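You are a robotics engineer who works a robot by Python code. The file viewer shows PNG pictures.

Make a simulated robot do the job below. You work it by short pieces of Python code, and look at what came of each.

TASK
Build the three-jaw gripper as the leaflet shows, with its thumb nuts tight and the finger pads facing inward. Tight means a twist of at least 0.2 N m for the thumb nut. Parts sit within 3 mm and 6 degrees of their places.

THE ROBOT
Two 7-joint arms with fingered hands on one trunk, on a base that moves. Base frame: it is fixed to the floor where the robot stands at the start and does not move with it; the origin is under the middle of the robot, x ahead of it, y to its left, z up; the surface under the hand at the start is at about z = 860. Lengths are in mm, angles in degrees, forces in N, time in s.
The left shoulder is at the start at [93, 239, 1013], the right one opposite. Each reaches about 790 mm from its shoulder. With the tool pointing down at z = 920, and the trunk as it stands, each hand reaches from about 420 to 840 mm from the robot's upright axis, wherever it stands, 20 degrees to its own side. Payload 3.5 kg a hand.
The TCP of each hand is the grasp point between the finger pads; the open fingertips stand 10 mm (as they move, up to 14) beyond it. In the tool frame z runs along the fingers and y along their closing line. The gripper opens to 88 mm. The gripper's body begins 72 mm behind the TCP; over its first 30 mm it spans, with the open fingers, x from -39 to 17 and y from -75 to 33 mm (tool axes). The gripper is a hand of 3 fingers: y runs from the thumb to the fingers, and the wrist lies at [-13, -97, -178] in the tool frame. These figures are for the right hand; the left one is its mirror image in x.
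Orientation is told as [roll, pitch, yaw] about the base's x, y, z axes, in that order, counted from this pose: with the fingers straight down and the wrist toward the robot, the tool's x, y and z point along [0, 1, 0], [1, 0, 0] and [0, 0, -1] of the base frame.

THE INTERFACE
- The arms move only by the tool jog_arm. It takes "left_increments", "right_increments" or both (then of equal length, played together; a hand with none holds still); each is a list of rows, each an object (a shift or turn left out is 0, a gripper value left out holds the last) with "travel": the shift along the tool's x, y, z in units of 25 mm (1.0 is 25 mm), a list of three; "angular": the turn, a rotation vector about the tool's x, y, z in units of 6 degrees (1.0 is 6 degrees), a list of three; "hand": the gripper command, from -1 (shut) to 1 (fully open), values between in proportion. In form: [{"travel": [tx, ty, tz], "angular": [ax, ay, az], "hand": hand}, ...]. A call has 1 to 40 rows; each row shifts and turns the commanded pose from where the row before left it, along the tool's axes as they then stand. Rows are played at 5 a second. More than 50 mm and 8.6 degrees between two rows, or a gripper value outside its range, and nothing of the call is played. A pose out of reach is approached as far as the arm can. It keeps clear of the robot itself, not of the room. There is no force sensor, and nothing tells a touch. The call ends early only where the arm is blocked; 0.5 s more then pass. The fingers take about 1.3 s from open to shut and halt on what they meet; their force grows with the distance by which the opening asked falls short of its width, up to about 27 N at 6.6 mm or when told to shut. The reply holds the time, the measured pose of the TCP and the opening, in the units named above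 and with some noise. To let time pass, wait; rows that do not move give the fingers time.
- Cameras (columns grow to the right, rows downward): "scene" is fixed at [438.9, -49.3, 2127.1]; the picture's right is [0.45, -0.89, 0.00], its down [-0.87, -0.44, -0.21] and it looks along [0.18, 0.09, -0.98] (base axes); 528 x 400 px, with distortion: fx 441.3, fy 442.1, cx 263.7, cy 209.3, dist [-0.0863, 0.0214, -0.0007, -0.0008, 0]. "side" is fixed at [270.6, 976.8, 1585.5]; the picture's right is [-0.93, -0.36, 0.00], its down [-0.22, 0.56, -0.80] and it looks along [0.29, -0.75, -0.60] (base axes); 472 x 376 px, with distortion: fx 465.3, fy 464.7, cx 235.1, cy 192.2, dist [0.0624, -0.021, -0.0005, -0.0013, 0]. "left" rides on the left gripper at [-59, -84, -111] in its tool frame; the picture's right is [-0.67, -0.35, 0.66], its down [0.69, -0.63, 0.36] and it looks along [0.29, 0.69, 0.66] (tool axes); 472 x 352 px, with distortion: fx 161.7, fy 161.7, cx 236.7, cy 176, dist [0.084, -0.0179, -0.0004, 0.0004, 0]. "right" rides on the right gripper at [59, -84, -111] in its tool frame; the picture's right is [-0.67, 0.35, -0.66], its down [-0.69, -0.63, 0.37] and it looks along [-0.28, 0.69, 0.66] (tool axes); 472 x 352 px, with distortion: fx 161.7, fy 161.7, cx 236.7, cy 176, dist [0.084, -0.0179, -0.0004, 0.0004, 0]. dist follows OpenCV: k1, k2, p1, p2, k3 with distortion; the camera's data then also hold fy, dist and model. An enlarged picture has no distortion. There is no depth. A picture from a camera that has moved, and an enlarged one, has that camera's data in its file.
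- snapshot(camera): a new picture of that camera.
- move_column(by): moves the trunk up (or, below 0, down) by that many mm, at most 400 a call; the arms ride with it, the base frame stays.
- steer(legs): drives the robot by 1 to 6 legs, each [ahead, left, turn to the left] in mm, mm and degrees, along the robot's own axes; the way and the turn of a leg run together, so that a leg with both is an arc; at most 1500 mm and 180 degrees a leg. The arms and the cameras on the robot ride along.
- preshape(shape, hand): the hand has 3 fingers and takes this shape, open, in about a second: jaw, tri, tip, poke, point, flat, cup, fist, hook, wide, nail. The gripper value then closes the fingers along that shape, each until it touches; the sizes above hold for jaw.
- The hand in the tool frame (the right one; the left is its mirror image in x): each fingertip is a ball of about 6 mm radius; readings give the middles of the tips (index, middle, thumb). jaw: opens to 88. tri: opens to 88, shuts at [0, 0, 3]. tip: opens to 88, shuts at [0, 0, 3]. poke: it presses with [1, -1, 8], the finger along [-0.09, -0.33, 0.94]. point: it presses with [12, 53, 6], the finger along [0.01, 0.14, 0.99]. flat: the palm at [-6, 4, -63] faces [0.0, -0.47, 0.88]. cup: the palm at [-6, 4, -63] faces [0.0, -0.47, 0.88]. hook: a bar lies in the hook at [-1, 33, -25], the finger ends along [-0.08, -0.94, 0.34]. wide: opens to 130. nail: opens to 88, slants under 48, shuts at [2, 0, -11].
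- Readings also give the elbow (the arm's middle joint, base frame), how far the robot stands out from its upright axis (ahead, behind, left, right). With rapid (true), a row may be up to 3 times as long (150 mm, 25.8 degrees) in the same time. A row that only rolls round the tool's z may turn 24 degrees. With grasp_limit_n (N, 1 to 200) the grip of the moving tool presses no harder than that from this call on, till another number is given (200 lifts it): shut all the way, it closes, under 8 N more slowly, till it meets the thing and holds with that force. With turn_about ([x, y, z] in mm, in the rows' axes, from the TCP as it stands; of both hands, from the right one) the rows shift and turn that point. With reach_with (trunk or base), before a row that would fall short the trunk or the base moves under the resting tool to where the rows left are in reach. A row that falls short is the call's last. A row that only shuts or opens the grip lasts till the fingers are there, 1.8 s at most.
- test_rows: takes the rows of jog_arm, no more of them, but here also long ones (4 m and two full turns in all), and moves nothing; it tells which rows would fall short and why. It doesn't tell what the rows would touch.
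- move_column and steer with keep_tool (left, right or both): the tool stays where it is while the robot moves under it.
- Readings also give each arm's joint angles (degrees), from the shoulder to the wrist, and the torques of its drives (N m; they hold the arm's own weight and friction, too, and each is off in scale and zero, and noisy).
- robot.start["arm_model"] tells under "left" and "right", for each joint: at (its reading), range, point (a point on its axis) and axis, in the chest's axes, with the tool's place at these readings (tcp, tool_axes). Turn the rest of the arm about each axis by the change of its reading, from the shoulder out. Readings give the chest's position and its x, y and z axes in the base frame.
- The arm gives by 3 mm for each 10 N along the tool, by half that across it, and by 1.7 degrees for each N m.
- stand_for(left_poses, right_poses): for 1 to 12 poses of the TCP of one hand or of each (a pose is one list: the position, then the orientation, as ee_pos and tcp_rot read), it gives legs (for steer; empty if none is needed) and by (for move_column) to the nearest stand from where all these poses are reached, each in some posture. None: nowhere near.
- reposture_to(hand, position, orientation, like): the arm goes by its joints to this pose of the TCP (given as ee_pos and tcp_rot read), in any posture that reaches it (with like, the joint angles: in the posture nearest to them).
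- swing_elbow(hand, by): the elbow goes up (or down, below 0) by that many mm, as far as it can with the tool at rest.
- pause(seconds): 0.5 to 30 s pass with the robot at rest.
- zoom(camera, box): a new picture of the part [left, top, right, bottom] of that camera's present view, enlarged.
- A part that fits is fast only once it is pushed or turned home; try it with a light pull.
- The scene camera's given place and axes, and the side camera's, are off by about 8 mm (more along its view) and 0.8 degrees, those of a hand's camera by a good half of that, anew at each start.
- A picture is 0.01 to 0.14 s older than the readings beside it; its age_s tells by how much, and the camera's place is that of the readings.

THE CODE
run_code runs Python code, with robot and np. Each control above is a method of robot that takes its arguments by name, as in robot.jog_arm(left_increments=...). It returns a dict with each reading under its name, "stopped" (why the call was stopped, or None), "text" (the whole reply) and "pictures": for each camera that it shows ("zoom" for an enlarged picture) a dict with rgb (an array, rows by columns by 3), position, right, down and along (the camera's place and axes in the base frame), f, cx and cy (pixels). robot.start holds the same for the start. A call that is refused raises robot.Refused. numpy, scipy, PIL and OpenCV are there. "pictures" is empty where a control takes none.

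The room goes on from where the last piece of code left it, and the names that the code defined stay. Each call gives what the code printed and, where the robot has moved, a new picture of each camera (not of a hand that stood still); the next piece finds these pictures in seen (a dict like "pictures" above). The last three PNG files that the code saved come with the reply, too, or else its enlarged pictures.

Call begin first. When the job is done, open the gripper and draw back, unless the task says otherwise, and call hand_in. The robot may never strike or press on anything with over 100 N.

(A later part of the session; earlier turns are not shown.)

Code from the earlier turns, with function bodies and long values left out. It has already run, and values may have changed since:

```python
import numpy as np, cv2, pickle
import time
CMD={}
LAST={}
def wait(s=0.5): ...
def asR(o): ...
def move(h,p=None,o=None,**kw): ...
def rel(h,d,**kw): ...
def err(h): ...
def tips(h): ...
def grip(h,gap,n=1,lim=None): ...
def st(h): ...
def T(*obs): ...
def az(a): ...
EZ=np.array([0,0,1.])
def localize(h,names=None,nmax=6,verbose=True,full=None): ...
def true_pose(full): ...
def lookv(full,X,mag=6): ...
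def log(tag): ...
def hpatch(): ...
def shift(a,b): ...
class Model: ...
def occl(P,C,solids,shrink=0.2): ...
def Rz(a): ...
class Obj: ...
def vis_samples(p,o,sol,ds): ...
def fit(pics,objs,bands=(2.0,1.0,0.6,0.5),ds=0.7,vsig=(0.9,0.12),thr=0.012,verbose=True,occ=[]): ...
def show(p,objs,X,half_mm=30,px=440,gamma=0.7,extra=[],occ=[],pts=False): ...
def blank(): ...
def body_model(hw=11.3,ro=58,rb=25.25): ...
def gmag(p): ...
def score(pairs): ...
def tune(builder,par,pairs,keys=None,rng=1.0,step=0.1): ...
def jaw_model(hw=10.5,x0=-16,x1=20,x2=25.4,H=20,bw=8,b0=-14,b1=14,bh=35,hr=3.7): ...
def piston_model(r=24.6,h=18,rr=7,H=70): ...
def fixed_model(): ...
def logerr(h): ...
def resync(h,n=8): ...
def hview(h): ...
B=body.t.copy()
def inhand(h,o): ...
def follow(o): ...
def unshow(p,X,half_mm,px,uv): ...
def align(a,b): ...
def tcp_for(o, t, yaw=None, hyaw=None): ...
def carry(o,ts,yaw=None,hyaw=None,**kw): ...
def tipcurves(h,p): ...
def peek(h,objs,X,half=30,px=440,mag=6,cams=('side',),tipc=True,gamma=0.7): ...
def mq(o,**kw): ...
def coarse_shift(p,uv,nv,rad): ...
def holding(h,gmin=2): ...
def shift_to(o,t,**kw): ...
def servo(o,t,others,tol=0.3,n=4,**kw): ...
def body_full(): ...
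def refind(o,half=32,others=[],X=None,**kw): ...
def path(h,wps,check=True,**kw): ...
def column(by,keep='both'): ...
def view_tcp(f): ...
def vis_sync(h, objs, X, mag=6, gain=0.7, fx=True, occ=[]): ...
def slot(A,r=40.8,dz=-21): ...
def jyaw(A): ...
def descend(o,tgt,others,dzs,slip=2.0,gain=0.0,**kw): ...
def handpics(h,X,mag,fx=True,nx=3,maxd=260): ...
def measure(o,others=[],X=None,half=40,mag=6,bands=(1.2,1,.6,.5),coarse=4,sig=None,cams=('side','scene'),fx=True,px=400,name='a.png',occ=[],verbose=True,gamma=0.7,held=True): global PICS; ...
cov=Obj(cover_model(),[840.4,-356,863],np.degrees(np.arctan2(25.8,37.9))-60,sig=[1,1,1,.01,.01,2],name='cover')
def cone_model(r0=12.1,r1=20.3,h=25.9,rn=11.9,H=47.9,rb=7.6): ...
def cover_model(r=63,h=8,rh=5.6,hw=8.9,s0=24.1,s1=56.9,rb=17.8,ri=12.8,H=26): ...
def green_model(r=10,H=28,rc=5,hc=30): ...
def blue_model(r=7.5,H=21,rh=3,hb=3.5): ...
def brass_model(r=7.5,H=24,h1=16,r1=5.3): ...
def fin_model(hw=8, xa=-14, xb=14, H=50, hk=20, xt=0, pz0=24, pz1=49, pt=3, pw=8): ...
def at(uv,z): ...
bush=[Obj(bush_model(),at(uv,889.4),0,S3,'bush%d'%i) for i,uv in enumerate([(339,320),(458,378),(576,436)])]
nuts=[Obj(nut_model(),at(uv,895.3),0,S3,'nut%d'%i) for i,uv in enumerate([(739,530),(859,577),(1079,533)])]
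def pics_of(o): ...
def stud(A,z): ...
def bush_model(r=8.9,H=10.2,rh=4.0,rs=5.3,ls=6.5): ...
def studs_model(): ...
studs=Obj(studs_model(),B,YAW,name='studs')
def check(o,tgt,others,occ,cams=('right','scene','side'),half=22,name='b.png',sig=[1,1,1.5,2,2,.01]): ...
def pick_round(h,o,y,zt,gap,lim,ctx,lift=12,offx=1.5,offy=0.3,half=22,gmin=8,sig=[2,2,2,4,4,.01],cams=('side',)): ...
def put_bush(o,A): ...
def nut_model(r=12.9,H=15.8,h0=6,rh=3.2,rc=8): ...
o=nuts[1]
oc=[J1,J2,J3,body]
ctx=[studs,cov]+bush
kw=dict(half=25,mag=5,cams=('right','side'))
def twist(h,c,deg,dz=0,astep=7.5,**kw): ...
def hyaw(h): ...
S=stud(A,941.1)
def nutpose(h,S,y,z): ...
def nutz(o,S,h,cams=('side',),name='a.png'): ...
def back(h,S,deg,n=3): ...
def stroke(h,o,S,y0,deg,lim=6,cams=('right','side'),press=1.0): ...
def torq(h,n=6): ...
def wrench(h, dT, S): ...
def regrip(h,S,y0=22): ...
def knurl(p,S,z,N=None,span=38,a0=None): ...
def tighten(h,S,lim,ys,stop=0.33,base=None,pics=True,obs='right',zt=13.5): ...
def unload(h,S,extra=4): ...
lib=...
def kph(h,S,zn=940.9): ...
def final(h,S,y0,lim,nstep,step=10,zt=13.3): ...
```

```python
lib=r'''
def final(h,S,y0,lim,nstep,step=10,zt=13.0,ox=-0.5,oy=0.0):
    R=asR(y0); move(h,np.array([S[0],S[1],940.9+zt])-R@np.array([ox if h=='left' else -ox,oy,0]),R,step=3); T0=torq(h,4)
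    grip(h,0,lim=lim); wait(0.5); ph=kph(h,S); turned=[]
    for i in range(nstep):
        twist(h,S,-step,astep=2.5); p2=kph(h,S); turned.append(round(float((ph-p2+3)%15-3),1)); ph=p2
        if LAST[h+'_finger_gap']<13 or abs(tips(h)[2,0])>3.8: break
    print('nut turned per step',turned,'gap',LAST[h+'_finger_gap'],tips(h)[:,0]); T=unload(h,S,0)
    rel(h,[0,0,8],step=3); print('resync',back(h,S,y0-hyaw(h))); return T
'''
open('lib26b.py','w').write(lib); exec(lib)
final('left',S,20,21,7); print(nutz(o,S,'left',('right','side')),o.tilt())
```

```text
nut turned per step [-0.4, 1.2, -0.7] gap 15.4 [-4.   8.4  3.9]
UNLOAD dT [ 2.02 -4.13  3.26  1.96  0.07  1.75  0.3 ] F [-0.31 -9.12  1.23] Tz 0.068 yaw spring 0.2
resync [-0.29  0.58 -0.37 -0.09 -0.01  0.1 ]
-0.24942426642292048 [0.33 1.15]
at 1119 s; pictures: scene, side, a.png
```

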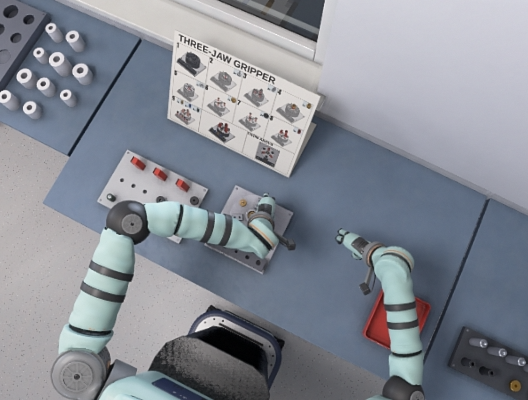

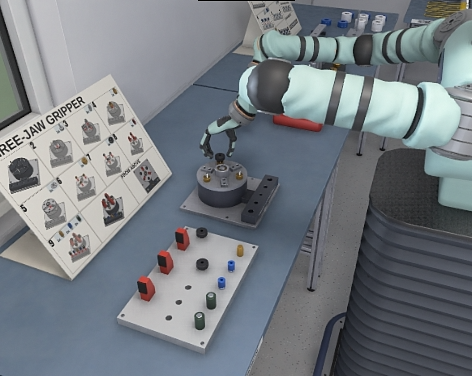

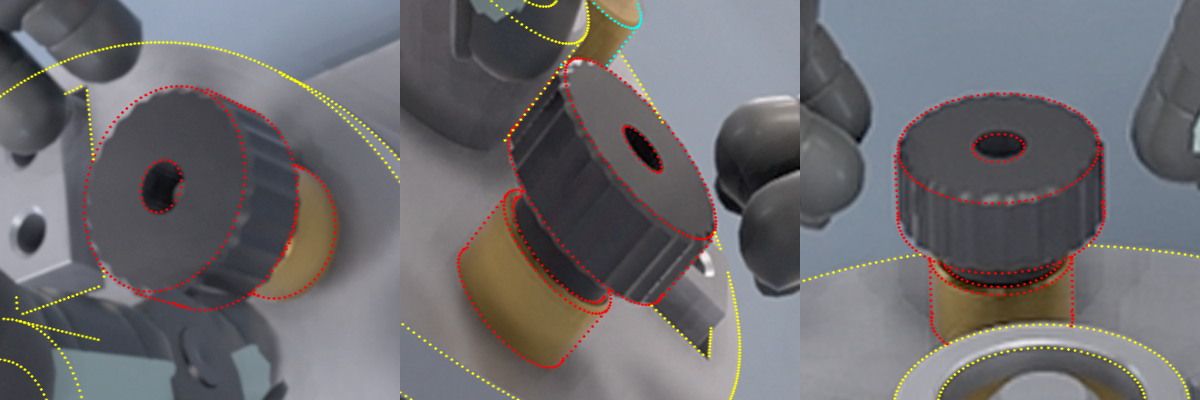

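```python
lib=r'''
def tighten2(h,S,lim,y0,n,step=8,ox=1.5,zt=13.0,stop=0.36):
    def at(y,dz): 
        R=asR(y); return np.array([S[0],S[1],940.9+zt+dz])-R@np.array([ox if h=='left' else -ox,0,0]),R
    move(h,*at(y0,7),step=3); base=[]
    for i in range(n): twist(h,S,-step,astep=2.7); base.append(torq(h,3))
    e=back(h,S,y0+3-hyaw(h)); move(h,*at(y0,0),step=3)
    grip(h,0,lim=lim); wait(0.5); ph=kph(h,S); out=[]
    for i in range(n):
        twist(h,S,-step,astep=2.7); w,sd=wrench(h,torq(h,3)-base[i],S+10*EZ); p2=kph(h,S); d=float((ph-p2+4)%15-4); ph=p2; Ft=CMD[h][1].T@w[:3]
        print('  yaw %4.0f Tz %.2f F(tool) %s nut turned %.1f gap %s tipx %s'%(hyaw(h),-w[5],Ft.round(1),d,LAST[h+'_finger_gap'],tips(h)[:,0])); out.append((-w[5],d))
        if LAST[h+'_finger_gap']<13 or abs(Ft[0])>9 or -w[5]>stop: break
    T=unload(h,S,0); rel(h,[0,0,7],step=3); back(h,S,y0-hyaw(h)); return out
'''
open('lib27.py','w').write(lib); exec(lib)
out=tighten2('left',S,19,20,9); blank()
```

```text
yaw   12 Tz 0.07 F(tool) [-0.5 -0.1 -0.2] nut turned -0.4 gap 17.0 tipx [-4.7 10.3 -1.4]
  yaw    4 Tz 0.31 F(tool) [-0.9 -1.2  1.3] nut turned 1.3 gap 17.4 tipx [-5.6  9.3 -2.1]
  yaw   -4 Tz 0.32 F(tool) [-0.6  0.3 -1.2] nut turned 7.5 gap 17.4 tipx [-5.6  9.3 -1.5]
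  yaw  -12 Tz 0.35 F(tool) [ 1.4 -1.7 -0.7] nut turned 5.4 gap 17.0 tipx [-4.5  8.7  8.5]
  yaw  -20 Tz 0.11 F(tool) [-10.5 -10.    1.9] nut turned -1.0 gap 8.6 tipx [-5.3 10.1  9.2]
UNLOAD dT [-2.62 -6.86  0.1   6.51  1.96  1.91  0.16] F [-12.86  -6.64  -2.07] Tz 0.086 yaw spring 0.3
at 1183 s; pictures: scene, side, z.png
```

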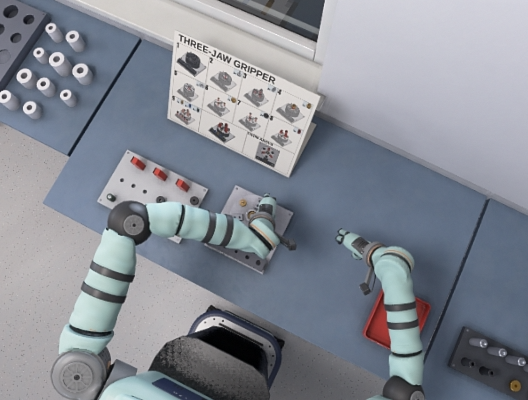

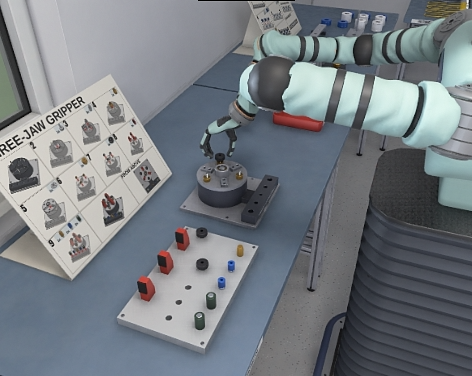

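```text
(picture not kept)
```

```python
lib=r'''
def put_nut(o,A,y=45):
    global S
    rel('left',[0,0,90],step=15); follow(o); holding('left',14)
    carry(o,[stud(A,978)],hyaw=y,step=22); holding('left',14)
    carry(o,[stud(A,960)],step=6); measure(o,ctx,occ=oc,verbose=False,**kw); print(o,o.t-stud(A,960))
    carry(o,[stud(A,957)],step=3); measure(o,ctx,occ=oc,verbose=False,**kw); print(o,o.hp)
    servo(o,stud(A,954.8),ctx,tol=0.5,n=3,occ=oc,**kw); S=stud(A,941.1)
    descend(o,S,ctx,[2,2,2.5,2.5,1.5,1.2,1.2],gain=0.5,slip=1.4,occ=oc,**kw)
    return o.t[2]-941.1
'''
open('lib28.py','w').write(lib); exec(lib)
o.t=np.array([S[0],S[1],940.87]); o.R=np.eye(3); o.sig=None; ctx=[studs,cov]+bush+[o]
rel('left',[0,0,30],step=10); move('left',[590,300,1000],0); logerr('left')
o=nuts[0]; pick_round('left',o,0,13.3,36,6,[nuts[0]],lift=8,half=25,gmin=15)
A=180; print(put_nut(o,A))
```

```text
nut0 [('left', '104/228')]
   fixed [('left', '32/32'), ('left', '31/32')]
   view d [ 0.14 -0.34  0.83  0.17  0.07 -0.04]
   true-cmd [-1.75 -1.49  0.05] reading-cmd [-1.78 -0.07 -0.1   0.1   0.1   0.1 ]
left pos [575.4 361.  893.4] rpy [0.1 0.1 0.1] err [0.52 0.83 1.   0.1  0.1  0.1 ] gap 19.1 tips [[-5.7, 15.9, 3.6], [9.8, 16.0, 3.0], [-0.4, -17.6, 3.0]] q [76, 86, -105, 113, 43, -38, 93]
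   nut0 [('left', '157/228'), ('side', '179/246')]
   nut0 t=[574.21 362.75 887.02] yaw=0.00 lean=[ 2.97 -0.15] sd [0.29 0.53 0.58 0.43 0.4  0.01]
   view d [-0.03 -0.81 -0.16  0.03 -0.   -0.  ]
hp [ 2.57 -0.67 13.38] lifted 7.915277637403619
nut0 t=[597.3   95.98 959.84] yaw=45.04 lean=[-2.93  0.29] [ 3.68  0.24 -0.16]
nut0 t=[592.34  96.31 956.97] yaw=45.00 lean=[-0.48 -0.01] [ 1.46  1.58 13.77]
  servo off [ 0.73  0.31 -0.28] lean [-0.57 -0.07] yaw 45.0 gap 20.5
  servo off [-0.26 -0.59  0.17] lean [-0.63 -0.03] yaw 45.0 gap 20.5
  servo off [0.61 0.16 0.03] lean [-0.62  0.01] yaw 45.0 gap 20.5
  down: off [-0.13  0.26 12.14] lean [-0.48 -0.04] yaw 45.0 hp [ 1.06  2.09 13.42] gap 20.5
  down: off [-0.33  0.01 10.58] lean [-0.38 -0.05] yaw 45.0 hp [ 1.18  1.83 12.98] gap 20.5
  down: off [-0.47 -0.24  7.43] lean [-0.43  0.02] yaw 45.0 hp [ 1.2   1.43 13.63] gap 20.5
  down: off [-0.03 -0.02  4.69] lean [-1.37  0.56] yaw 45.0 hp [ 1.12  1.65 13.87] gap 20.5
  down: off [ 0.15 -0.34  3.68] lean [-0.51  1.18] yaw 45.0 hp [ 0.78  1.54 13.37] gap 20.6
  down: off [ 0.17 -0.3   3.68] lean [-0.53  1.22] yaw 45.0 hp [ 0.67  1.53 12.16] gap 20.8
  it stopped following
3.6812859250723022
at 1216 s; pictures: scene, left, side, c.png, a.png
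```

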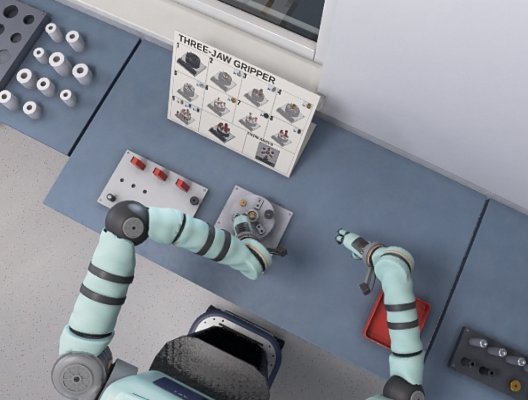

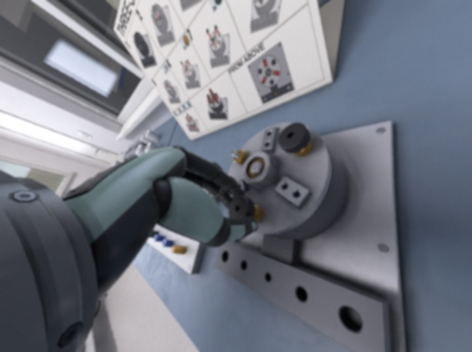

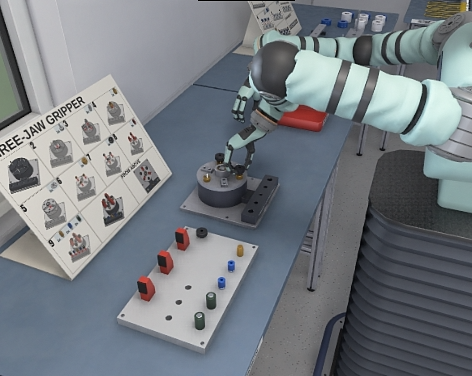

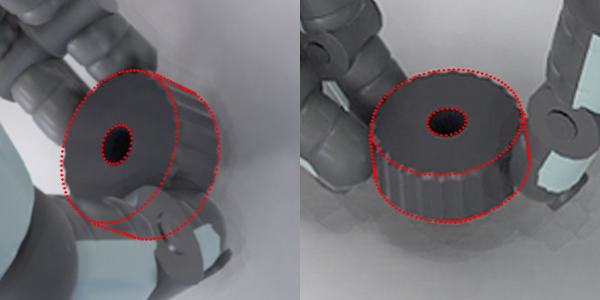

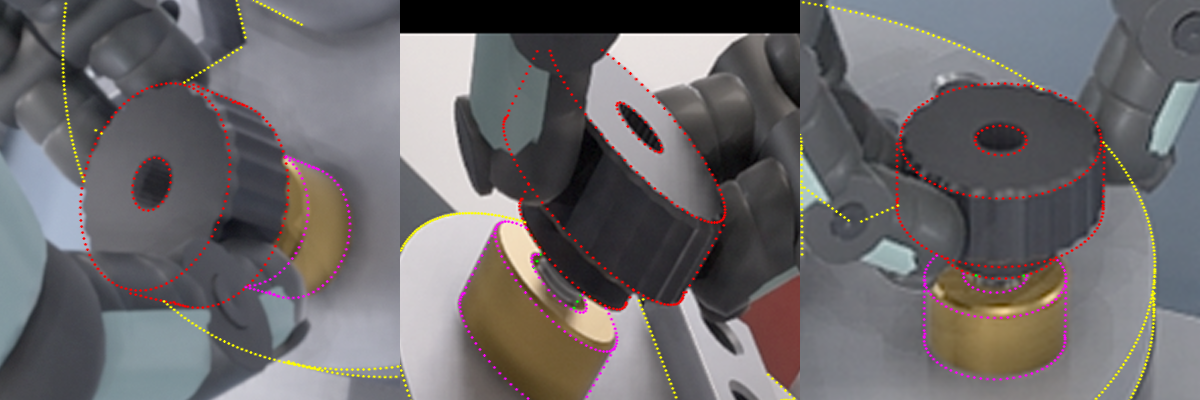

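```python
def run_down(o,y0=45,deg=160):
    e=CMD['left'][1]@((o.hp-np.array([2.2,-0.5,0]))*[1,1,0]); print('offset',e,err('left')); CMD['left']=(CMD['left'][0]+0.8*e*[1,1,0],CMD['left'][1])
    twist('left',S,-deg,dz=-0.3); grip('left',31); rel('left',[0,0,7],step=3); print(back('left',S,deg))
    o.t[2]-=0.35; dz=nutz(o,S,'left',('right','side')); print('height',dz)
    for k in range(8):
        d=min(deg,(dz-0.1)*360)
        if d<50: break
        prev=dz; dz=stroke('left',o,S,y0,d)
        if prev-dz<0.12: print('no progress'); break
    return dz
t0=time.time(); print(run_down(o),time.time()-t0); st('left')
```

```text
offset [ 2.52  0.35 -0.02] [ 1.36  0.51 -0.37 -0.1  -0.24 -0.23]
[-1.14 -0.05 -0.91 -0.04  0.02 -0.02]
height 3.2325159442137874
stroke 160: height 2.73 gaps 15.1 15.7 [-4.9  8.7  0. ] end err [ 1.07 -2.1   0.71 -0.22 -0.01  0.  ] resync [-1.36  0.47  0.68 -0.16 -0.17  0.07]
stroke 160: height 2.31 gaps 17.8 18.4 [-4.4  8.6  1. ] end err [ 0.57 -0.1   0.42 -0.27 -0.1  -0.2 ] resync [ 0.27 -0.23 -0.38  0.08  0.01  0.  ]
stroke 160: height 1.97 gaps 20.1 19.1 [-5.4  9.2 -0.3] end err [ 0.07 -1.3   1.23 -0.13 -0.05 -0.3 ] resync [ 0.04 -0.73  1.03  0.16  0.01  0.13]
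stroke 160: height 1.48 gaps 18.4 15.8 [-6.2  8.9  0.8] end err [ 1.07 -1.    1.58 -0.22 -0.01  0.  ] resync [ 0.04 -1.06  1.08 -0.12  0.   -0.03]
stroke 160: height 1.00 gaps 19.8 20.8 [-5.4  9.8  0. ] end err [ 0.57 -0.4   1.37 -0.   -0.   -0.1 ] resync [ 0.11 -0.73  1.14  0.   -0.08  0.1 ]
stroke 160: height 0.67 gaps 21.8 21.8 [-5.   8.1  0.4] end err [ 0.97 -0.3   1.04 -0.13 -0.05 -0.3 ] resync [-1.16 -1.6   1.01 -0.16 -0.16 -0.03]
stroke 160: height 0.27 gaps 17.5 16.8 [-4.7  9.   1.5] end err [-1.33 -1.5   0.47 -0.01  0.22 -0.  ] resync [-0.36 -0.86  0.11  0.14  0.2   0.17]
stroke 59: height 0.14 gaps 18.6 18.5 [-5.7  9.3 -0.6] end err [ 0.29  1.55  0.6   0.15  0.17 -0.01] resync [ 1.05  0.22  0.8   0.11  0.04 -0.17]
0.1399641485910479 172.79756450653076
left pos [595.8  94.  960.8] rpy [ 0.1  0.  44.7] err [ 0.09 -0.57  0.7   0.02  0.05 -0.21] gap 29.7 tips [[-5.5, 20.9, 4.5], [8.3, 21.9, 3.9], [-0.3, -23.3, 3.3]] q [109, 34, -110, 104, 103, -97, 169]
at 1371 s; pictures: scene, left, side, a.png
```

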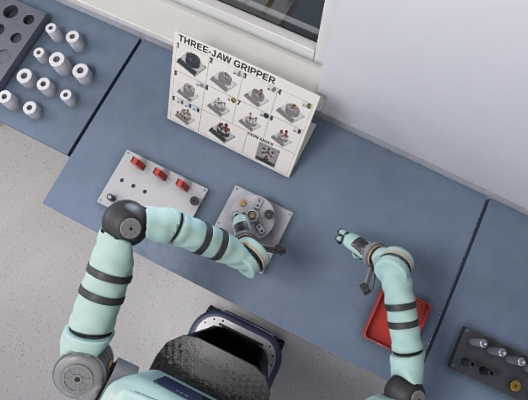

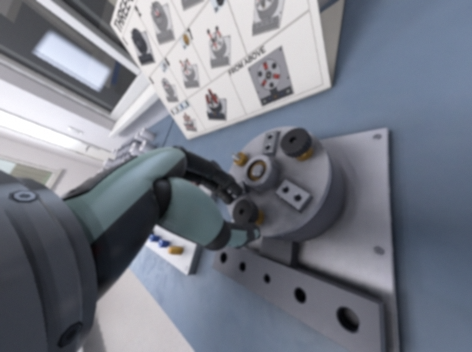

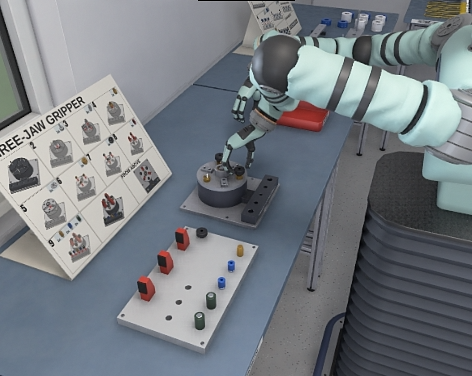

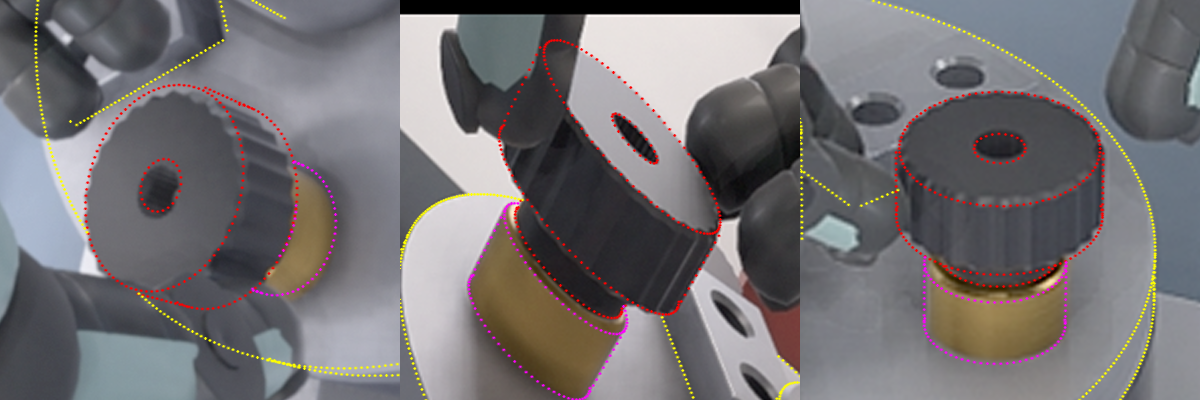

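```python
s27=open('lib27.py').read().replace("e=back(h,S,y0+3-hyaw(h)); move(h,*at(y0,0),step=3)","e=back(h,S,y0+3-hyaw(h)); move(h,*at(y0,2),step=3); center(h,S); move(h,*at(y0,0),step=3)").replace("or abs(Ft[0])>9","or abs(tips(h)[2,0])>5 or abs(Ft[0])>9")
s27+=r'''
def center(h,S,zn=940.9):
    f=hview(h); p=lookv(f,S+10*EZ,4); nn=Obj(nuts[0].m,[S[0],S[1],zn],0)
    fit([p,lookv(f,B+20*EZ,3)],[nn,cov,studs]+bush,bands=(1.2,1,.6),coarse=3,verbose=False,vsig=(1.5,0.1),occ=oc)
    e=view_tcp(f)-CMD[h][0]; print('  centre: true-cmd',e,'reading',err(h)[:3]); e=0.7*e+0.2*err(h)[:3]
    if np.linalg.norm(e)<4: CMD[h]=(CMD[h][0]+e,CMD[h][1])
'''
open('lib27.py','w').write(s27); exec(s27)
back('left',S,20-hyaw('left'))
out=tighten2('left',S,13,20,10,step=10,ox=1.8)
if max(x[0] for x in out)<0.28: out=tighten2('left',S,16,20,10,step=10,ox=1.8)
blank()
```

```text
centre: true-cmd [ 0.89 -0.53  0.03] reading [-0.34 -0.14  1.2 ]
  yaw   10 Tz 0.03 F(tool) [-0.5 -0.5  0.9] nut turned 8.2 gap 17.5 tipx [-5.1  9.3 -0.5]
  yaw   -0 Tz 0.01 F(tool) [ 0.1 -0.9  2.4] nut turned 10.6 gap 16.3 tipx [-5.4  9.3 -0.5]
  yaw  -10 Tz 0.02 F(tool) [-0.  -0.8  1.3] nut turned 8.2 gap 16.8 tipx [-5.4  9.3 -0.5]
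  yaw  -20 Tz 0.03 F(tool) [-1.1 -2.6  0.9] nut turned -3.9 gap 16.1 tipx [-5.4  8.9 -0.5]
  yaw  -30 Tz 0.05 F(tool) [-0.  -2.   0.7] nut turned 9.6 gap 16.5 tipx [-5.   8.9 -0.5]
  yaw  -40 Tz 0.02 F(tool) [ 0.4 -2.6  1.1] nut turned 9.2 gap 17.2 tipx [-6.2  8.9  0. ]
  yaw  -50 Tz -0.00 F(tool) [ 1.7 -1.5 -0. ] nut turned 7.9 gap 17.0 tipx [-5.2  8.9 -0.4]
  yaw  -60 Tz 0.01 F(tool) [-0.3 -3.1  0. ] nut turned -1.9 gap 17.3 tipx [-5.2  8.9  1.1]
  yaw  -70 Tz 0.02 F(tool) [-3.  -4.6  0.3] nut turned 7.9 gap 16.1 tipx [-4.8  8.9  0.1]
  yaw  -80 Tz 0.09 F(tool) [-2.  -2.7 -1. ] nut turned -3.9 gap 17.6 tipx [-4.   8.9  0.1]
UNLOAD dT [-0.27  0.78 -0.52  0.4   0.06 -0.52  0.02] F [-2.44  2.78  1.47] Tz 0.032 yaw spring 0.0
  centre: true-cmd [ 0.77 -0.03 -0.71] reading [-0.84 -0.34 -1.1 ]
  yaw   10 Tz 0.04 F(tool) [ 0.6 -1.3 -1.1] nut turned 5.0 gap 18.9 tipx [-4.9 10.2  1.2]
  yaw   -0 Tz 0.02 F(tool) [-0.6 -2.5 -0.5] nut turned -3.3 gap 17.5 tipx [-4.6  8.6  1.1]
  yaw  -10 Tz 0.02 F(tool) [-1.1 -2.5  0.7] nut turned 8.7 gap 17.7 tipx [-4.6  9.2  0.1]
  yaw  -20 Tz 0.02 F(tool) [-2.   0.4 -1. ] nut turned 9.1 gap 17.4 tipx [-4.6 10.4  1.6]
  yaw  -30 Tz 0.03 F(tool) [-2.2 -1.9  1.1] nut turned 10.3 gap 17.4 tipx [-4.6 10.4  0.8]
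  yaw  -40 Tz 0.03 F(tool) [-2.3 -4.4  0.3] nut turned 9.8 gap 17.4 tipx [-4.6  9.   0.8]
  yaw  -50 Tz 0.04 F(tool) [-2.1 -2.1 -0. ] nut turned 9.1 gap 16.6 tipx [-4.6  8.8 -0.2]
  yaw  -60 Tz 0.05 F(tool) [-1.9 -4.8 -0.8] nut turned 3.5 gap 16.6 tipx [-4.2  9.3  0.6]
  yaw  -70 Tz 0.07 F(tool) [-2.8 -3.5  0.3] nut turned 0.2 gap 16.7 tipx [-4.2  9.5  0.3]
  yaw  -80 Tz 0.09 F(tool) [-6.3 -2.4 -1.2] nut turned 10.3 gap 16.6 tipx [-4.2  9.5  0.3]
UNLOAD dT [-0.91 -0.88 -0.72  2.37  0.57 -0.73  0.11] F [-6.42  1.14  1.24] Tz 0.099 yaw spring 0.1
at 1559 s; pictures: scene, left, side, z.png
```

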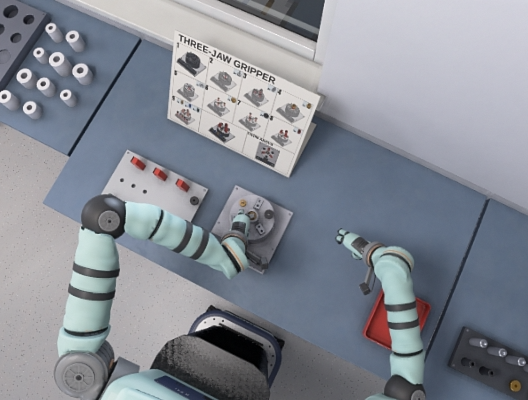

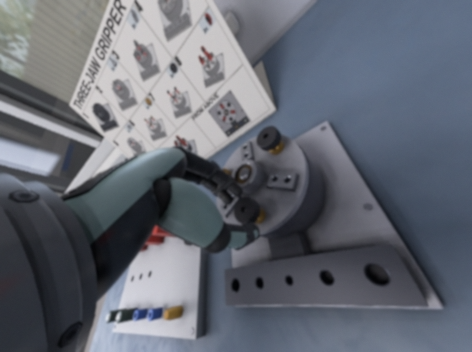

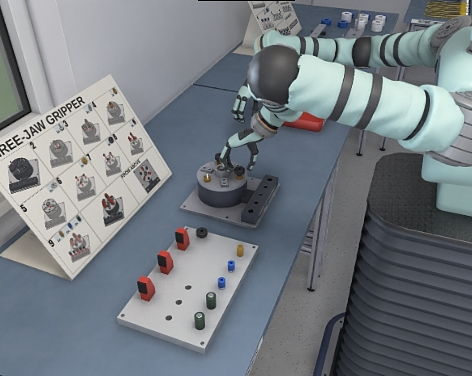

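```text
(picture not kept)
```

```python
print(nutz(o,S,'left',('right','side')))
def tight_enough(out): return sorted([t for t,d in out])[-2]>0.28
for k in range(3):
    out=tighten2('left',S,18,20,9,step=8,ox=1.6,stop=0.33)
    if tight_enough(out): break
print(nutz(o,S,'left',('right','side')))
```

```text
-0.1276490457885302
  centre: true-cmd [ 0.09 -0.88 -0.2 ] reading [-0.08  0.07 -1.3 ]
  yaw   12 Tz 0.03 F(tool) [-0.9 -0.  -0.8] nut turned 10.8 gap 18.8 tipx [-5.1  9.6 -0.9]
  yaw    4 Tz 0.11 F(tool) [ 0.  -0.3 -1.6] nut turned 6.1 gap 18.8 tipx [-5.1  9.8 -0.9]
  yaw   -4 Tz 0.14 F(tool) [ 0.  -0.9  0.4] nut turned 9.6 gap 18.7 tipx [-5.1  9.8  1.3]
  yaw  -12 Tz 0.15 F(tool) [-0.3 -0.9  1.2] nut turned 7.4 gap 18.8 tipx [-5.1  9.8 -0.1]
  yaw  -20 Tz 0.19 F(tool) [-1.8 -3.2 -0.3] nut turned 2.4 gap 19.0 tipx [-5.1  9.8 -0.9]
  yaw  -28 Tz 0.25 F(tool) [-1.7 -3.7 -1.9] nut turned -3.6 gap 18.6 tipx [-5.1  9.3 -0.4]
  yaw  -36 Tz 0.20 F(tool) [-2.1 -2.6  0.6] nut turned 8.6 gap 19.4 tipx [-5.1  9.3  1. ]
  yaw  -44 Tz 0.27 F(tool) [-2.3 -1.8  0.7] nut turned 1.8 gap 19.5 tipx [-5.1  9.3  1. ]
  yaw  -52 Tz 0.20 F(tool) [-0.8 -2.9 -3.5] nut turned 10.5 gap 19.4 tipx [-4.9  9.  -0.3]
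UNLOAD dT [ 0.81 -0.13  0.8   1.09  0.05  0.3  -0.1 ] F [-2.79  0.26  3.23] Tz 0.226 yaw spring 0.4
  centre: true-cmd [ 0.54  0.04 -0.53] reading [-0.98  0.87 -1.  ]
  yaw   12 Tz 0.06 F(tool) [-0.4 -0.9 -1.5] nut turned -1.1 gap 17.9 tipx [-6.1  9.2 -0.7]
  yaw    4 Tz 0.23 F(tool) [-2.2 -1.9  0.1] nut turned 4.2 gap 18.0 tipx [-6.1  9.2 -0.1]
  yaw   -4 Tz 0.29 F(tool) [-2.3 -1.9  0.3] nut turned 6.4 gap 18.1 tipx [-5.2 10.   0.6]
  yaw  -12 Tz 0.28 F(tool) [-1.1 -2.7 -1.9] nut turned 5.9 gap 17.9 tipx [-5.2 10.   0.6]
  yaw  -20 Tz 0.30 F(tool) [-2.4 -2.1  0.3] nut turned 6.9 gap 18.4 tipx [-4.7  9.9 -1.9]
  yaw  -28 Tz 0.26 F(tool) [ 6.  -3.2 -2.5] nut turned -1.9 gap 18.6 tipx [-5.9  9.7  0.4]
  yaw  -36 Tz 0.27 F(tool) [-0.3 -4.3 -2.3] nut turned 1.5 gap 19.4 tipx [-5.4  9.7  0.4]
  yaw  -44 Tz 0.17 F(tool) [-2.2 -4.9 -2.4] nut turned -0.1 gap 18.5 tipx [-4.8  9.7 -1.1]
  yaw  -52 Tz 0.25 F(tool) [ 0.5 -3.7 -3.1] nut turned 1.2 gap 19.8 tipx [-4.2  8.9 -1.3]
UNLOAD dT [ 0.6   0.99 -0.2   0.03 -0.16 -0.32 -0.22] F [-1.24  3.04  2.76] Tz 0.221 yaw spring 0.4
-0.494934020862388
at 1721 s; pictures: scene, side, a.png
```

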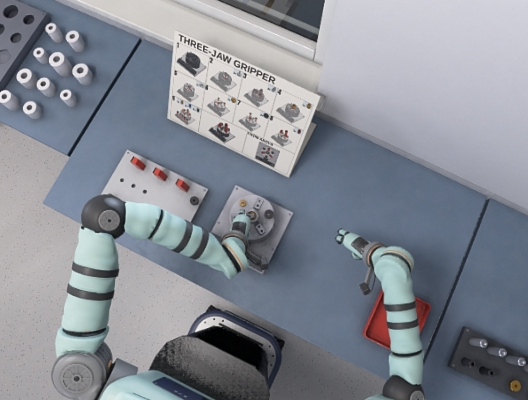

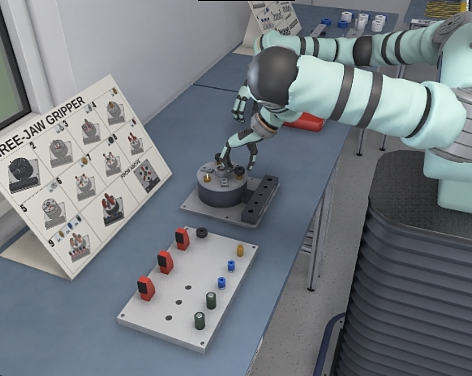

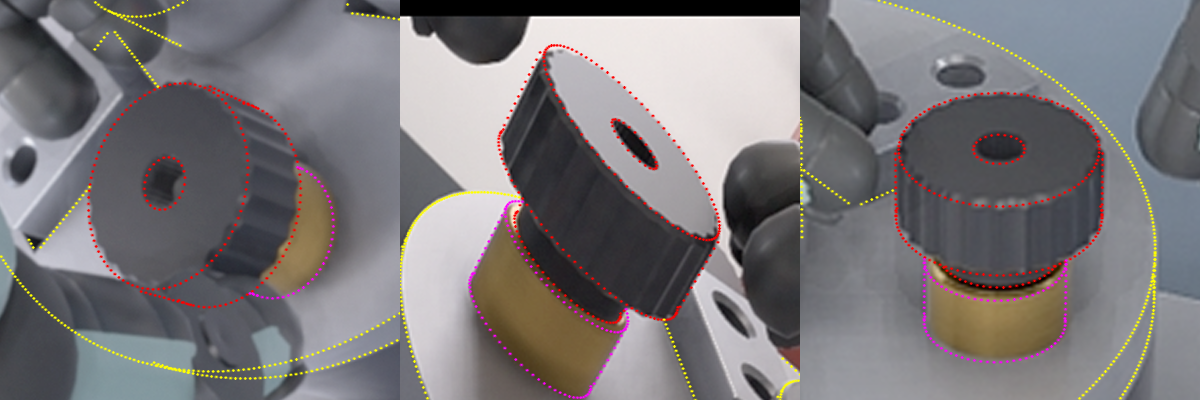

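```python
o.t=np.array([S[0],S[1],940.7]); o.R=np.eye(3); o.sig=None; ctx=ctx+[o]
rel('left',[0,0,30],step=10); move('left',[600,240,1000],0); logerr('left')
o=nuts[2]; pick_round('left',o,0,13.3,36,6,[nuts[2]],lift=8,half=25,gmin=15)
A=60; print(put_nut(o,A,40))
```

```text
nut2 [('left', '126/228')]
   fixed [('left', '29/32'), ('left', '32/32'), ('left', '32/32')]
   view d [ 0.31 -1.57  0.54  0.01  0.12 -0.1 ]
   true-cmd [-1.4   0.55  0.72] reading-cmd [-0.34  0.67 -0.5  -0.1   0.1   0.2 ]
left pos [617.4 270.5 891.9] rpy [-0.1  0.1  0.2] err [ 0.76 -0.43 -0.5  -0.1   0.1   0.2 ] gap 18.0 tips [[-4.7, 16.0, 3.9], [9.6, 16.5, 4.4], [0.9, -16.2, 2.7]] q [85, 70, -110, 110, 48, -49, 105]
   nut2 [('left', '135/228'), ('side', '189/254')]
   nut2 t=[616.23 272.77 885.96] yaw=0.04 lean=[ 3.93 -1.28] sd [0.3  0.56 0.54 0.39 0.4  0.01]
   view d [-0.15 -1.6   1.16  0.02 -0.01 -0.  ]
hp [ 1.84 -0.4  14.44] lifted 6.858499387297343
nut2 t=[663.81 135.43 960.38] yaw=40.00 lean=[-1.61 -1.17] [0.61 0.87 0.38]
nut2 t=[662.39 134.25 956.76] yaw=40.01 lean=[-1.52  0.18] [ 2.4  -0.18 14.34]
  servo off [ 0.58  0.14 -0.5 ] lean [-1.55  0.2 ] yaw 40.0 gap 18.1
  servo off [ 0.42 -0.19  0.17] lean [-1.41  0.3 ] yaw 40.0 gap 18.1
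  down: off [ 0.27 -0.29 12.32] lean [-1.19  0.1 ] yaw 40.0 hp [ 1.53  0.48 14.26] gap 18.1
  down: off [-0.37  0.21  9.81] lean [-0.93  0.46] yaw 40.0 hp [ 2.13  0.3  14.75] gap 18.1
  down: off [ 0.13 -0.03  7.35] lean [0.16 0.2 ] yaw 40.0 hp [ 1.83  0.46 14.72] gap 18.2
  down: off [ 0.27 -0.4   4.88] lean [-0.13  0.32] yaw 40.0 hp [ 1.39  0.37 14.7 ] gap 18.2
  down: off [ 0.74 -0.7   3.4 ] lean [-0.32  1.34] yaw 40.0 hp [ 0.62  0.51 14.7 ] gap 18.3
  down: off [ 0.67 -0.78  3.42] lean [-0.57  1.36] yaw 40.0 hp [ 0.08  0.51 13.49] gap 18.3
  down: off [ 0.59 -0.77  3.43] lean [-0.15  1.3 ] yaw 40.0 hp [-0.41  0.5  12.29] gap 18.2
  it stopped following
3.428568286663335
at 1751 s; pictures: scene, left, side, c.png, a.png
```

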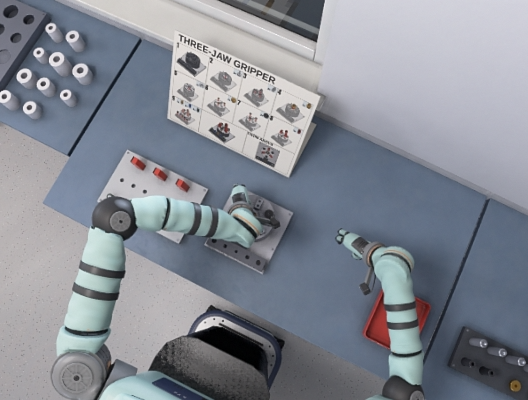

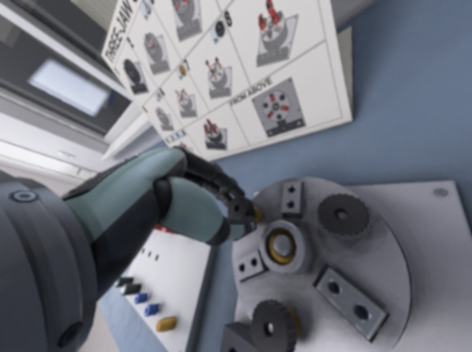

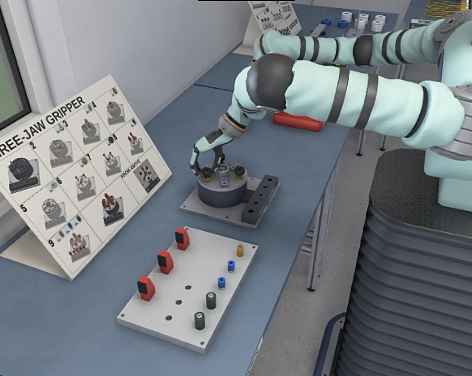

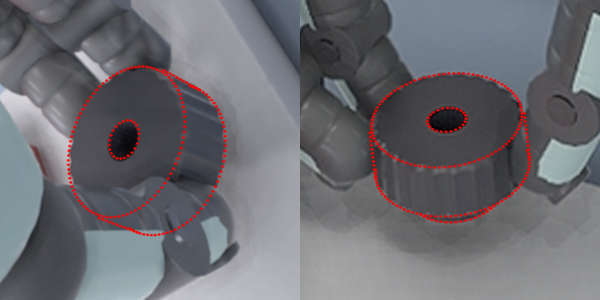

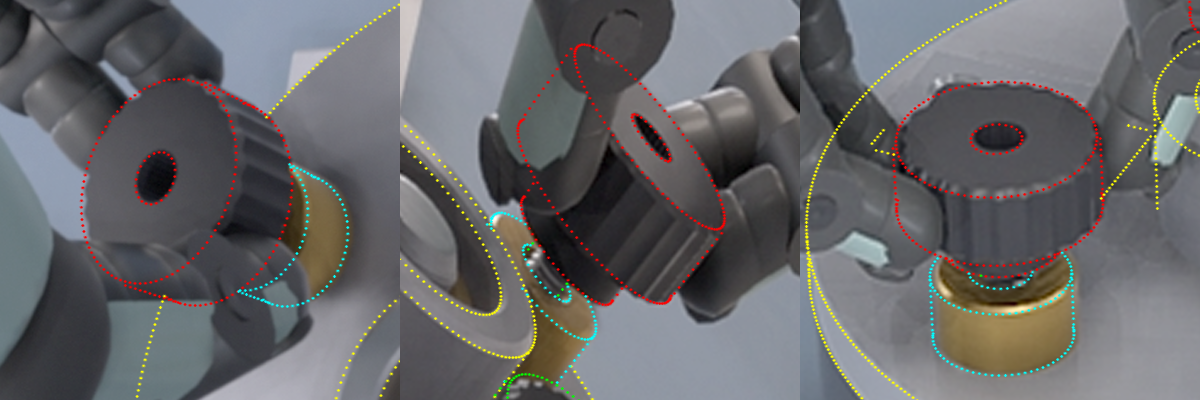

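```python
rel('left',[0.7,-0.75,0.5]); S=S+[0.3,-0.35,0]; o.hp=np.array([1.4,0.4,13])
t0=time.time(); print(run_down(o,40,155),time.time()-t0); st('left')
```

```text
offset [ 1.2  -0.03  0.05] [ 1.03 -1.15  0.62  0.19 -0.17 -0.04]
[-0.13 -0.96 -0.92  0.09 -0.17  0.23]
height 3.0446152256913592
stroke 155: height 2.58 gaps 19.0 18.9 [-4.9  8.8  0.7] end err [ 1.6  -0.77  1.29  0.04  0.09  0.  ] resync [ 0.32 -0.05  1.75 -0.03 -0.07 -0.13]
stroke 155: height 2.21 gaps 18.3 16.7 [-3.9  9.1 -0.3] end err [-0.   -0.07  0.25 -0.4  -0.15  0.2 ] resync [-0.01 -1.68 -0.45  0.06  0.05 -0.  ]
stroke 155: height 1.79 gaps 19.9 19.6 [-4.9  8.2 -0.4] end err [-0.   -1.77  1.82 -0.4   0.08  0.2 ] resync [-0.05 -0.42  0.62  0.04  0.06 -0.03]
stroke 155: height 1.34 gaps 17.5 17.4 [-4.7  9.1 -0.9] end err [-0.   -1.27  0.04 -0.13 -0.05 -0.1 ] resync [ 0.02 -0.45  0.27 -0.08 -0.02 -0.13]
stroke 155: height 0.96 gaps 19.2 17.6 [-6.6  8.6 -1.3] end err [ 0.7  -1.37  0.69 -0.27  0.13 -0.2 ] resync [-0.18 -2.05  0.56 -0.05  0.1  -0.1 ]
stroke 155: height 0.59 gaps 17.6 17.5 [-4.8  9.9 -0.2] end err [ 1.   -0.67  1.17 -0.22 -0.01  0.  ] resync [-0.05  0.48  1.1   0.05 -0.11 -0.07]
stroke 155: height 0.14 gaps 16.9 19.1 [-4.7 10.   0.6] end err [ 1.2  -0.37  0.34  0.04  0.31 -0.  ] resync [ 0.32 -1.08  0.9   0.01  0.09 -0.03]
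0.13993017099801364 279.03508019447327
left pos [664.7 131.5 960.9] rpy [ 0.2  0.  40. ] err [-0.4  -0.76  0.69  0.15  0.08  0.02] gap 27.6 tips [[-4.8, 21.5, 4.2], [9.3, 22.3, 3.4], [1.6, -21.9, 3.7]] q [86, 40, -85, 92, 89, -109, 149]
at 1888 s; pictures: scene, left, side, a.png
```

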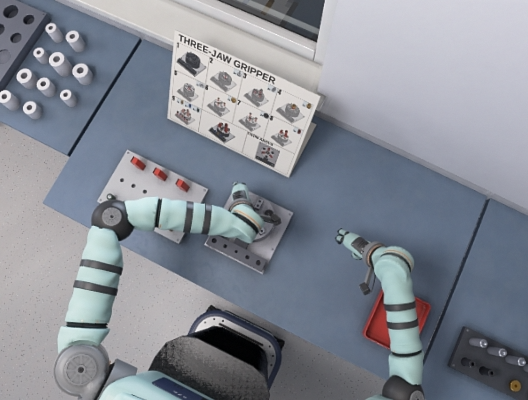

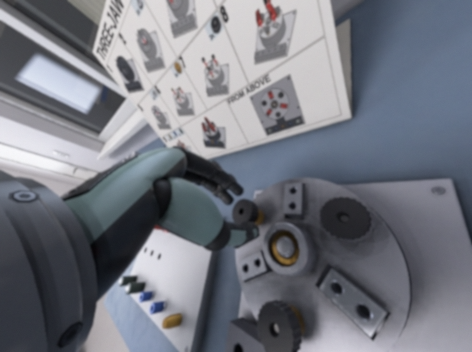

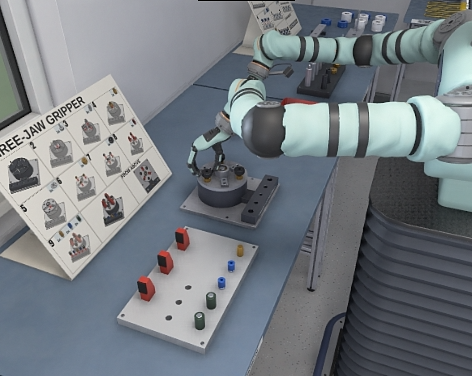

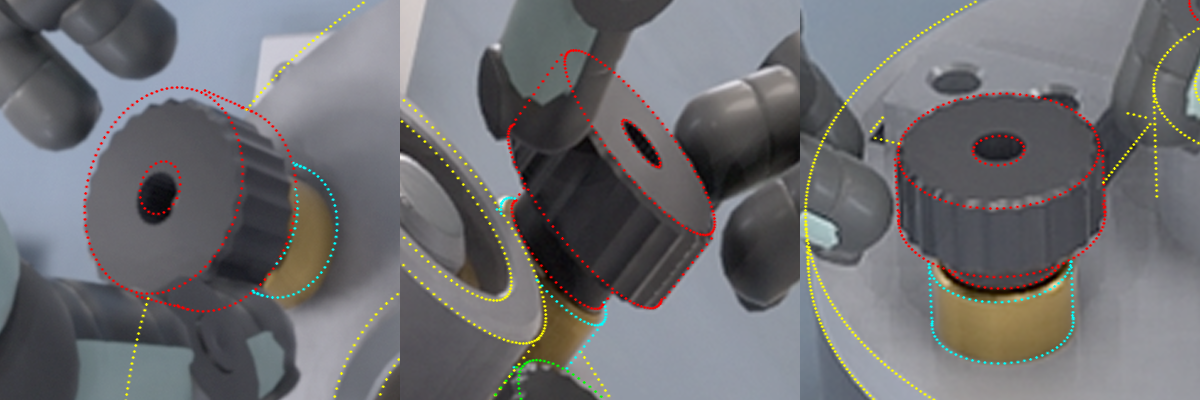

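```python
stroke('left',o,S,40,120,lim=9,press=0.3)
back('left',S,20-hyaw('left'))
for k in range(3):
    out=tighten2('left',S,16 if k==0 else 19,20,9,step=9 if k==0 else 8,ox=1.6,stop=0.33)
    if tight_enough(out): break
print(nutz(o,S,'left',('right','side')))
```

```text
stroke 120: height -0.14 gaps 17.1 17.3 [-6.3  9.5  1. ] end err [ 0.43 -0.57 -0.71 -0.08 -0.12 -0.4 ] resync [-1.54 -0.39  0.33  0.17 -0.12 -0.13]
  centre: true-cmd [ 0.46 -0.51 -0.19] reading [0.25 0.69 0.7 ]
  yaw   11 Tz -0.02 F(tool) [ 1.  -0.8 -0.5] nut turned 3.3 gap 19.0 tipx [-4.9  8.8  0.5]
  yaw    2 Tz 0.00 F(tool) [ 2.2 -0.3 -1.2] nut turned 8.8 gap 19.6 tipx [-4.9  9.2  1.1]
  yaw   -7 Tz 0.05 F(tool) [ 0.3 -0.9  1.5] nut turned 6.7 gap 18.3 tipx [-4.9  8.8  0.1]
  yaw  -16 Tz 0.03 F(tool) [ 0.9 -1.2 -1.1] nut turned 9.9 gap 19.9 tipx [-4.9  8.8  1.4]
  yaw  -25 Tz -0.01 F(tool) [ 0.5 -4.7 -1.4] nut turned 5.9 gap 19.9 tipx [-3.6  9.1  0.1]
  yaw  -34 Tz 0.05 F(tool) [ 0.4 -2.  -1.2] nut turned -3.2 gap 19.4 tipx [-4.1  8.7  1.2]
  yaw  -43 Tz 0.06 F(tool) [ 0.9 -3.5 -1.1] nut turned 6.0 gap 19.4 tipx [-5.1  8.7  0.1]
  yaw  -52 Tz 0.07 F(tool) [-0.1 -3.6 -0.6] nut turned -2.9 gap 19.3 tipx [-5.1  9.   0.5]
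  yaw  -61 Tz 0.08 F(tool) [-2.6 -3.8  0.3] nut turned 7.6 gap 19.3 tipx [-5.1  9.   0.5]
UNLOAD dT [-1.36  0.43 -1.09  0.83  0.22 -0.68  0.02] F [-4.41  2.14  0.1 ] Tz 0.033 yaw spring -0.0
  centre: true-cmd [-1.27  0.2  -1.25] reading [-2.45  0.59  0.3 ]
  yaw   12 Tz 0.02 F(tool) [ 0.4  0.4 -1.4] nut turned 7.9 gap 17.8 tipx [-5.5  9.1 -1.1]
  yaw    4 Tz 0.04 F(tool) [-1.8  1.8 -1.4] nut turned 9.3 gap 16.7 tipx [-6.1 10.1  0.8]
  yaw   -4 Tz 0.05 F(tool) [ 0.2  0.3 -1. ] nut turned 6.0 gap 16.4 tipx [-6.1 10.1  0.8]
  yaw  -12 Tz 0.04 F(tool) [ 0.4  0.1 -1.2] nut turned 7.0 gap 16.4 tipx [-6.1 10.1 -1. ]
  yaw  -20 Tz 0.05 F(tool) [-0.3 -2.1 -0.1] nut turned 8.4 gap 16.2 tipx [-3.9 10.1  0.1]
  yaw  -28 Tz 0.08 F(tool) [ 0.6 -0.9  0.9] nut turned 6.4 gap 16.2 tipx [-4.3 10.1  0.1]
  yaw  -36 Tz 0.07 F(tool) [ 1.3 -0.  -1.3] nut turned 8.1 gap 16.2 tipx [-4.3 10.1  0.4]
  yaw  -44 Tz 0.12 F(tool) [ 1.8 -0.2 -1.4] nut turned 6.2 gap 16.2 tipx [-4.3 10.1  0.4]
  yaw  -52 Tz 0.10 F(tool) [ 0.2 -2.9  0.5] nut turned 9.2 gap 16.2 tipx [-3.7 10.1  0.3]
UNLOAD dT [-0.81  0.95 -0.94 -0.15 -0.14 -0.56 -0.14] F [-1.41  2.57 -0.29] Tz 0.122 yaw spring 0.1
  centre: true-cmd [-0.19 -0.35 -1.5 ] reading [-0.75  0.39 -0.8 ]
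  yaw   12 Tz 0.09 F(tool) [-2.8  0.9  1.4] nut turned 1.3 gap 15.1 tipx [-5.6 10.2 -0.9]
  yaw    4 Tz 0.14 F(tool) [-1.7  1.1 -0.5] nut turned 7.3 gap 15.1 tipx [-5.7 10.2 -0.9]
  yaw   -4 Tz 0.15 F(tool) [-2.7 -1.4 -1.3] nut turned 7.9 gap 15.1 tipx [-6.6 10.2 -0.4]
  yaw  -12 Tz 0.16 F(tool) [ 0.9 -0.2 -1.5] nut turned 6.1 gap 15.2 tipx [-4.7 10.2 -0.4]
  yaw  -20 Tz 0.19 F(tool) [-0.8 -2.6  0.9] nut turned 7.5 gap 15.4 tipx [-4.7 10.2 -0.4]
  yaw  -28 Tz 0.21 F(tool) [-0.4 -4.1  1.3] nut turned 3.0 gap 15.4 tipx [-4.7  9.8 -0.4]
  yaw  -36 Tz 0.24 F(tool) [-0.6 -2.6 -0.6] nut turned -3.3 gap 15.4 tipx [-4.7  8.7  0.4]
  yaw  -44 Tz 0.30 F(tool) [-2.9 -3.   0.9] nut turned 6.4 gap 15.3 tipx [-4.7  8.7  0.4]
  yaw  -52 Tz 0.27 F(tool) [-3.8 -2.   0.9] nut turned 7.2 gap 15.4 tipx [-4.7  8.7  0.4]
UNLOAD dT [-1.12 -1.27 -0.78  1.64  0.33 -0.35 -0.12] F [-3.73 -0.46 -0.77] Tz 0.258 yaw spring 0.2
-0.37296169360911335
at 2152 s; pictures: scene, left, side, a.png
```

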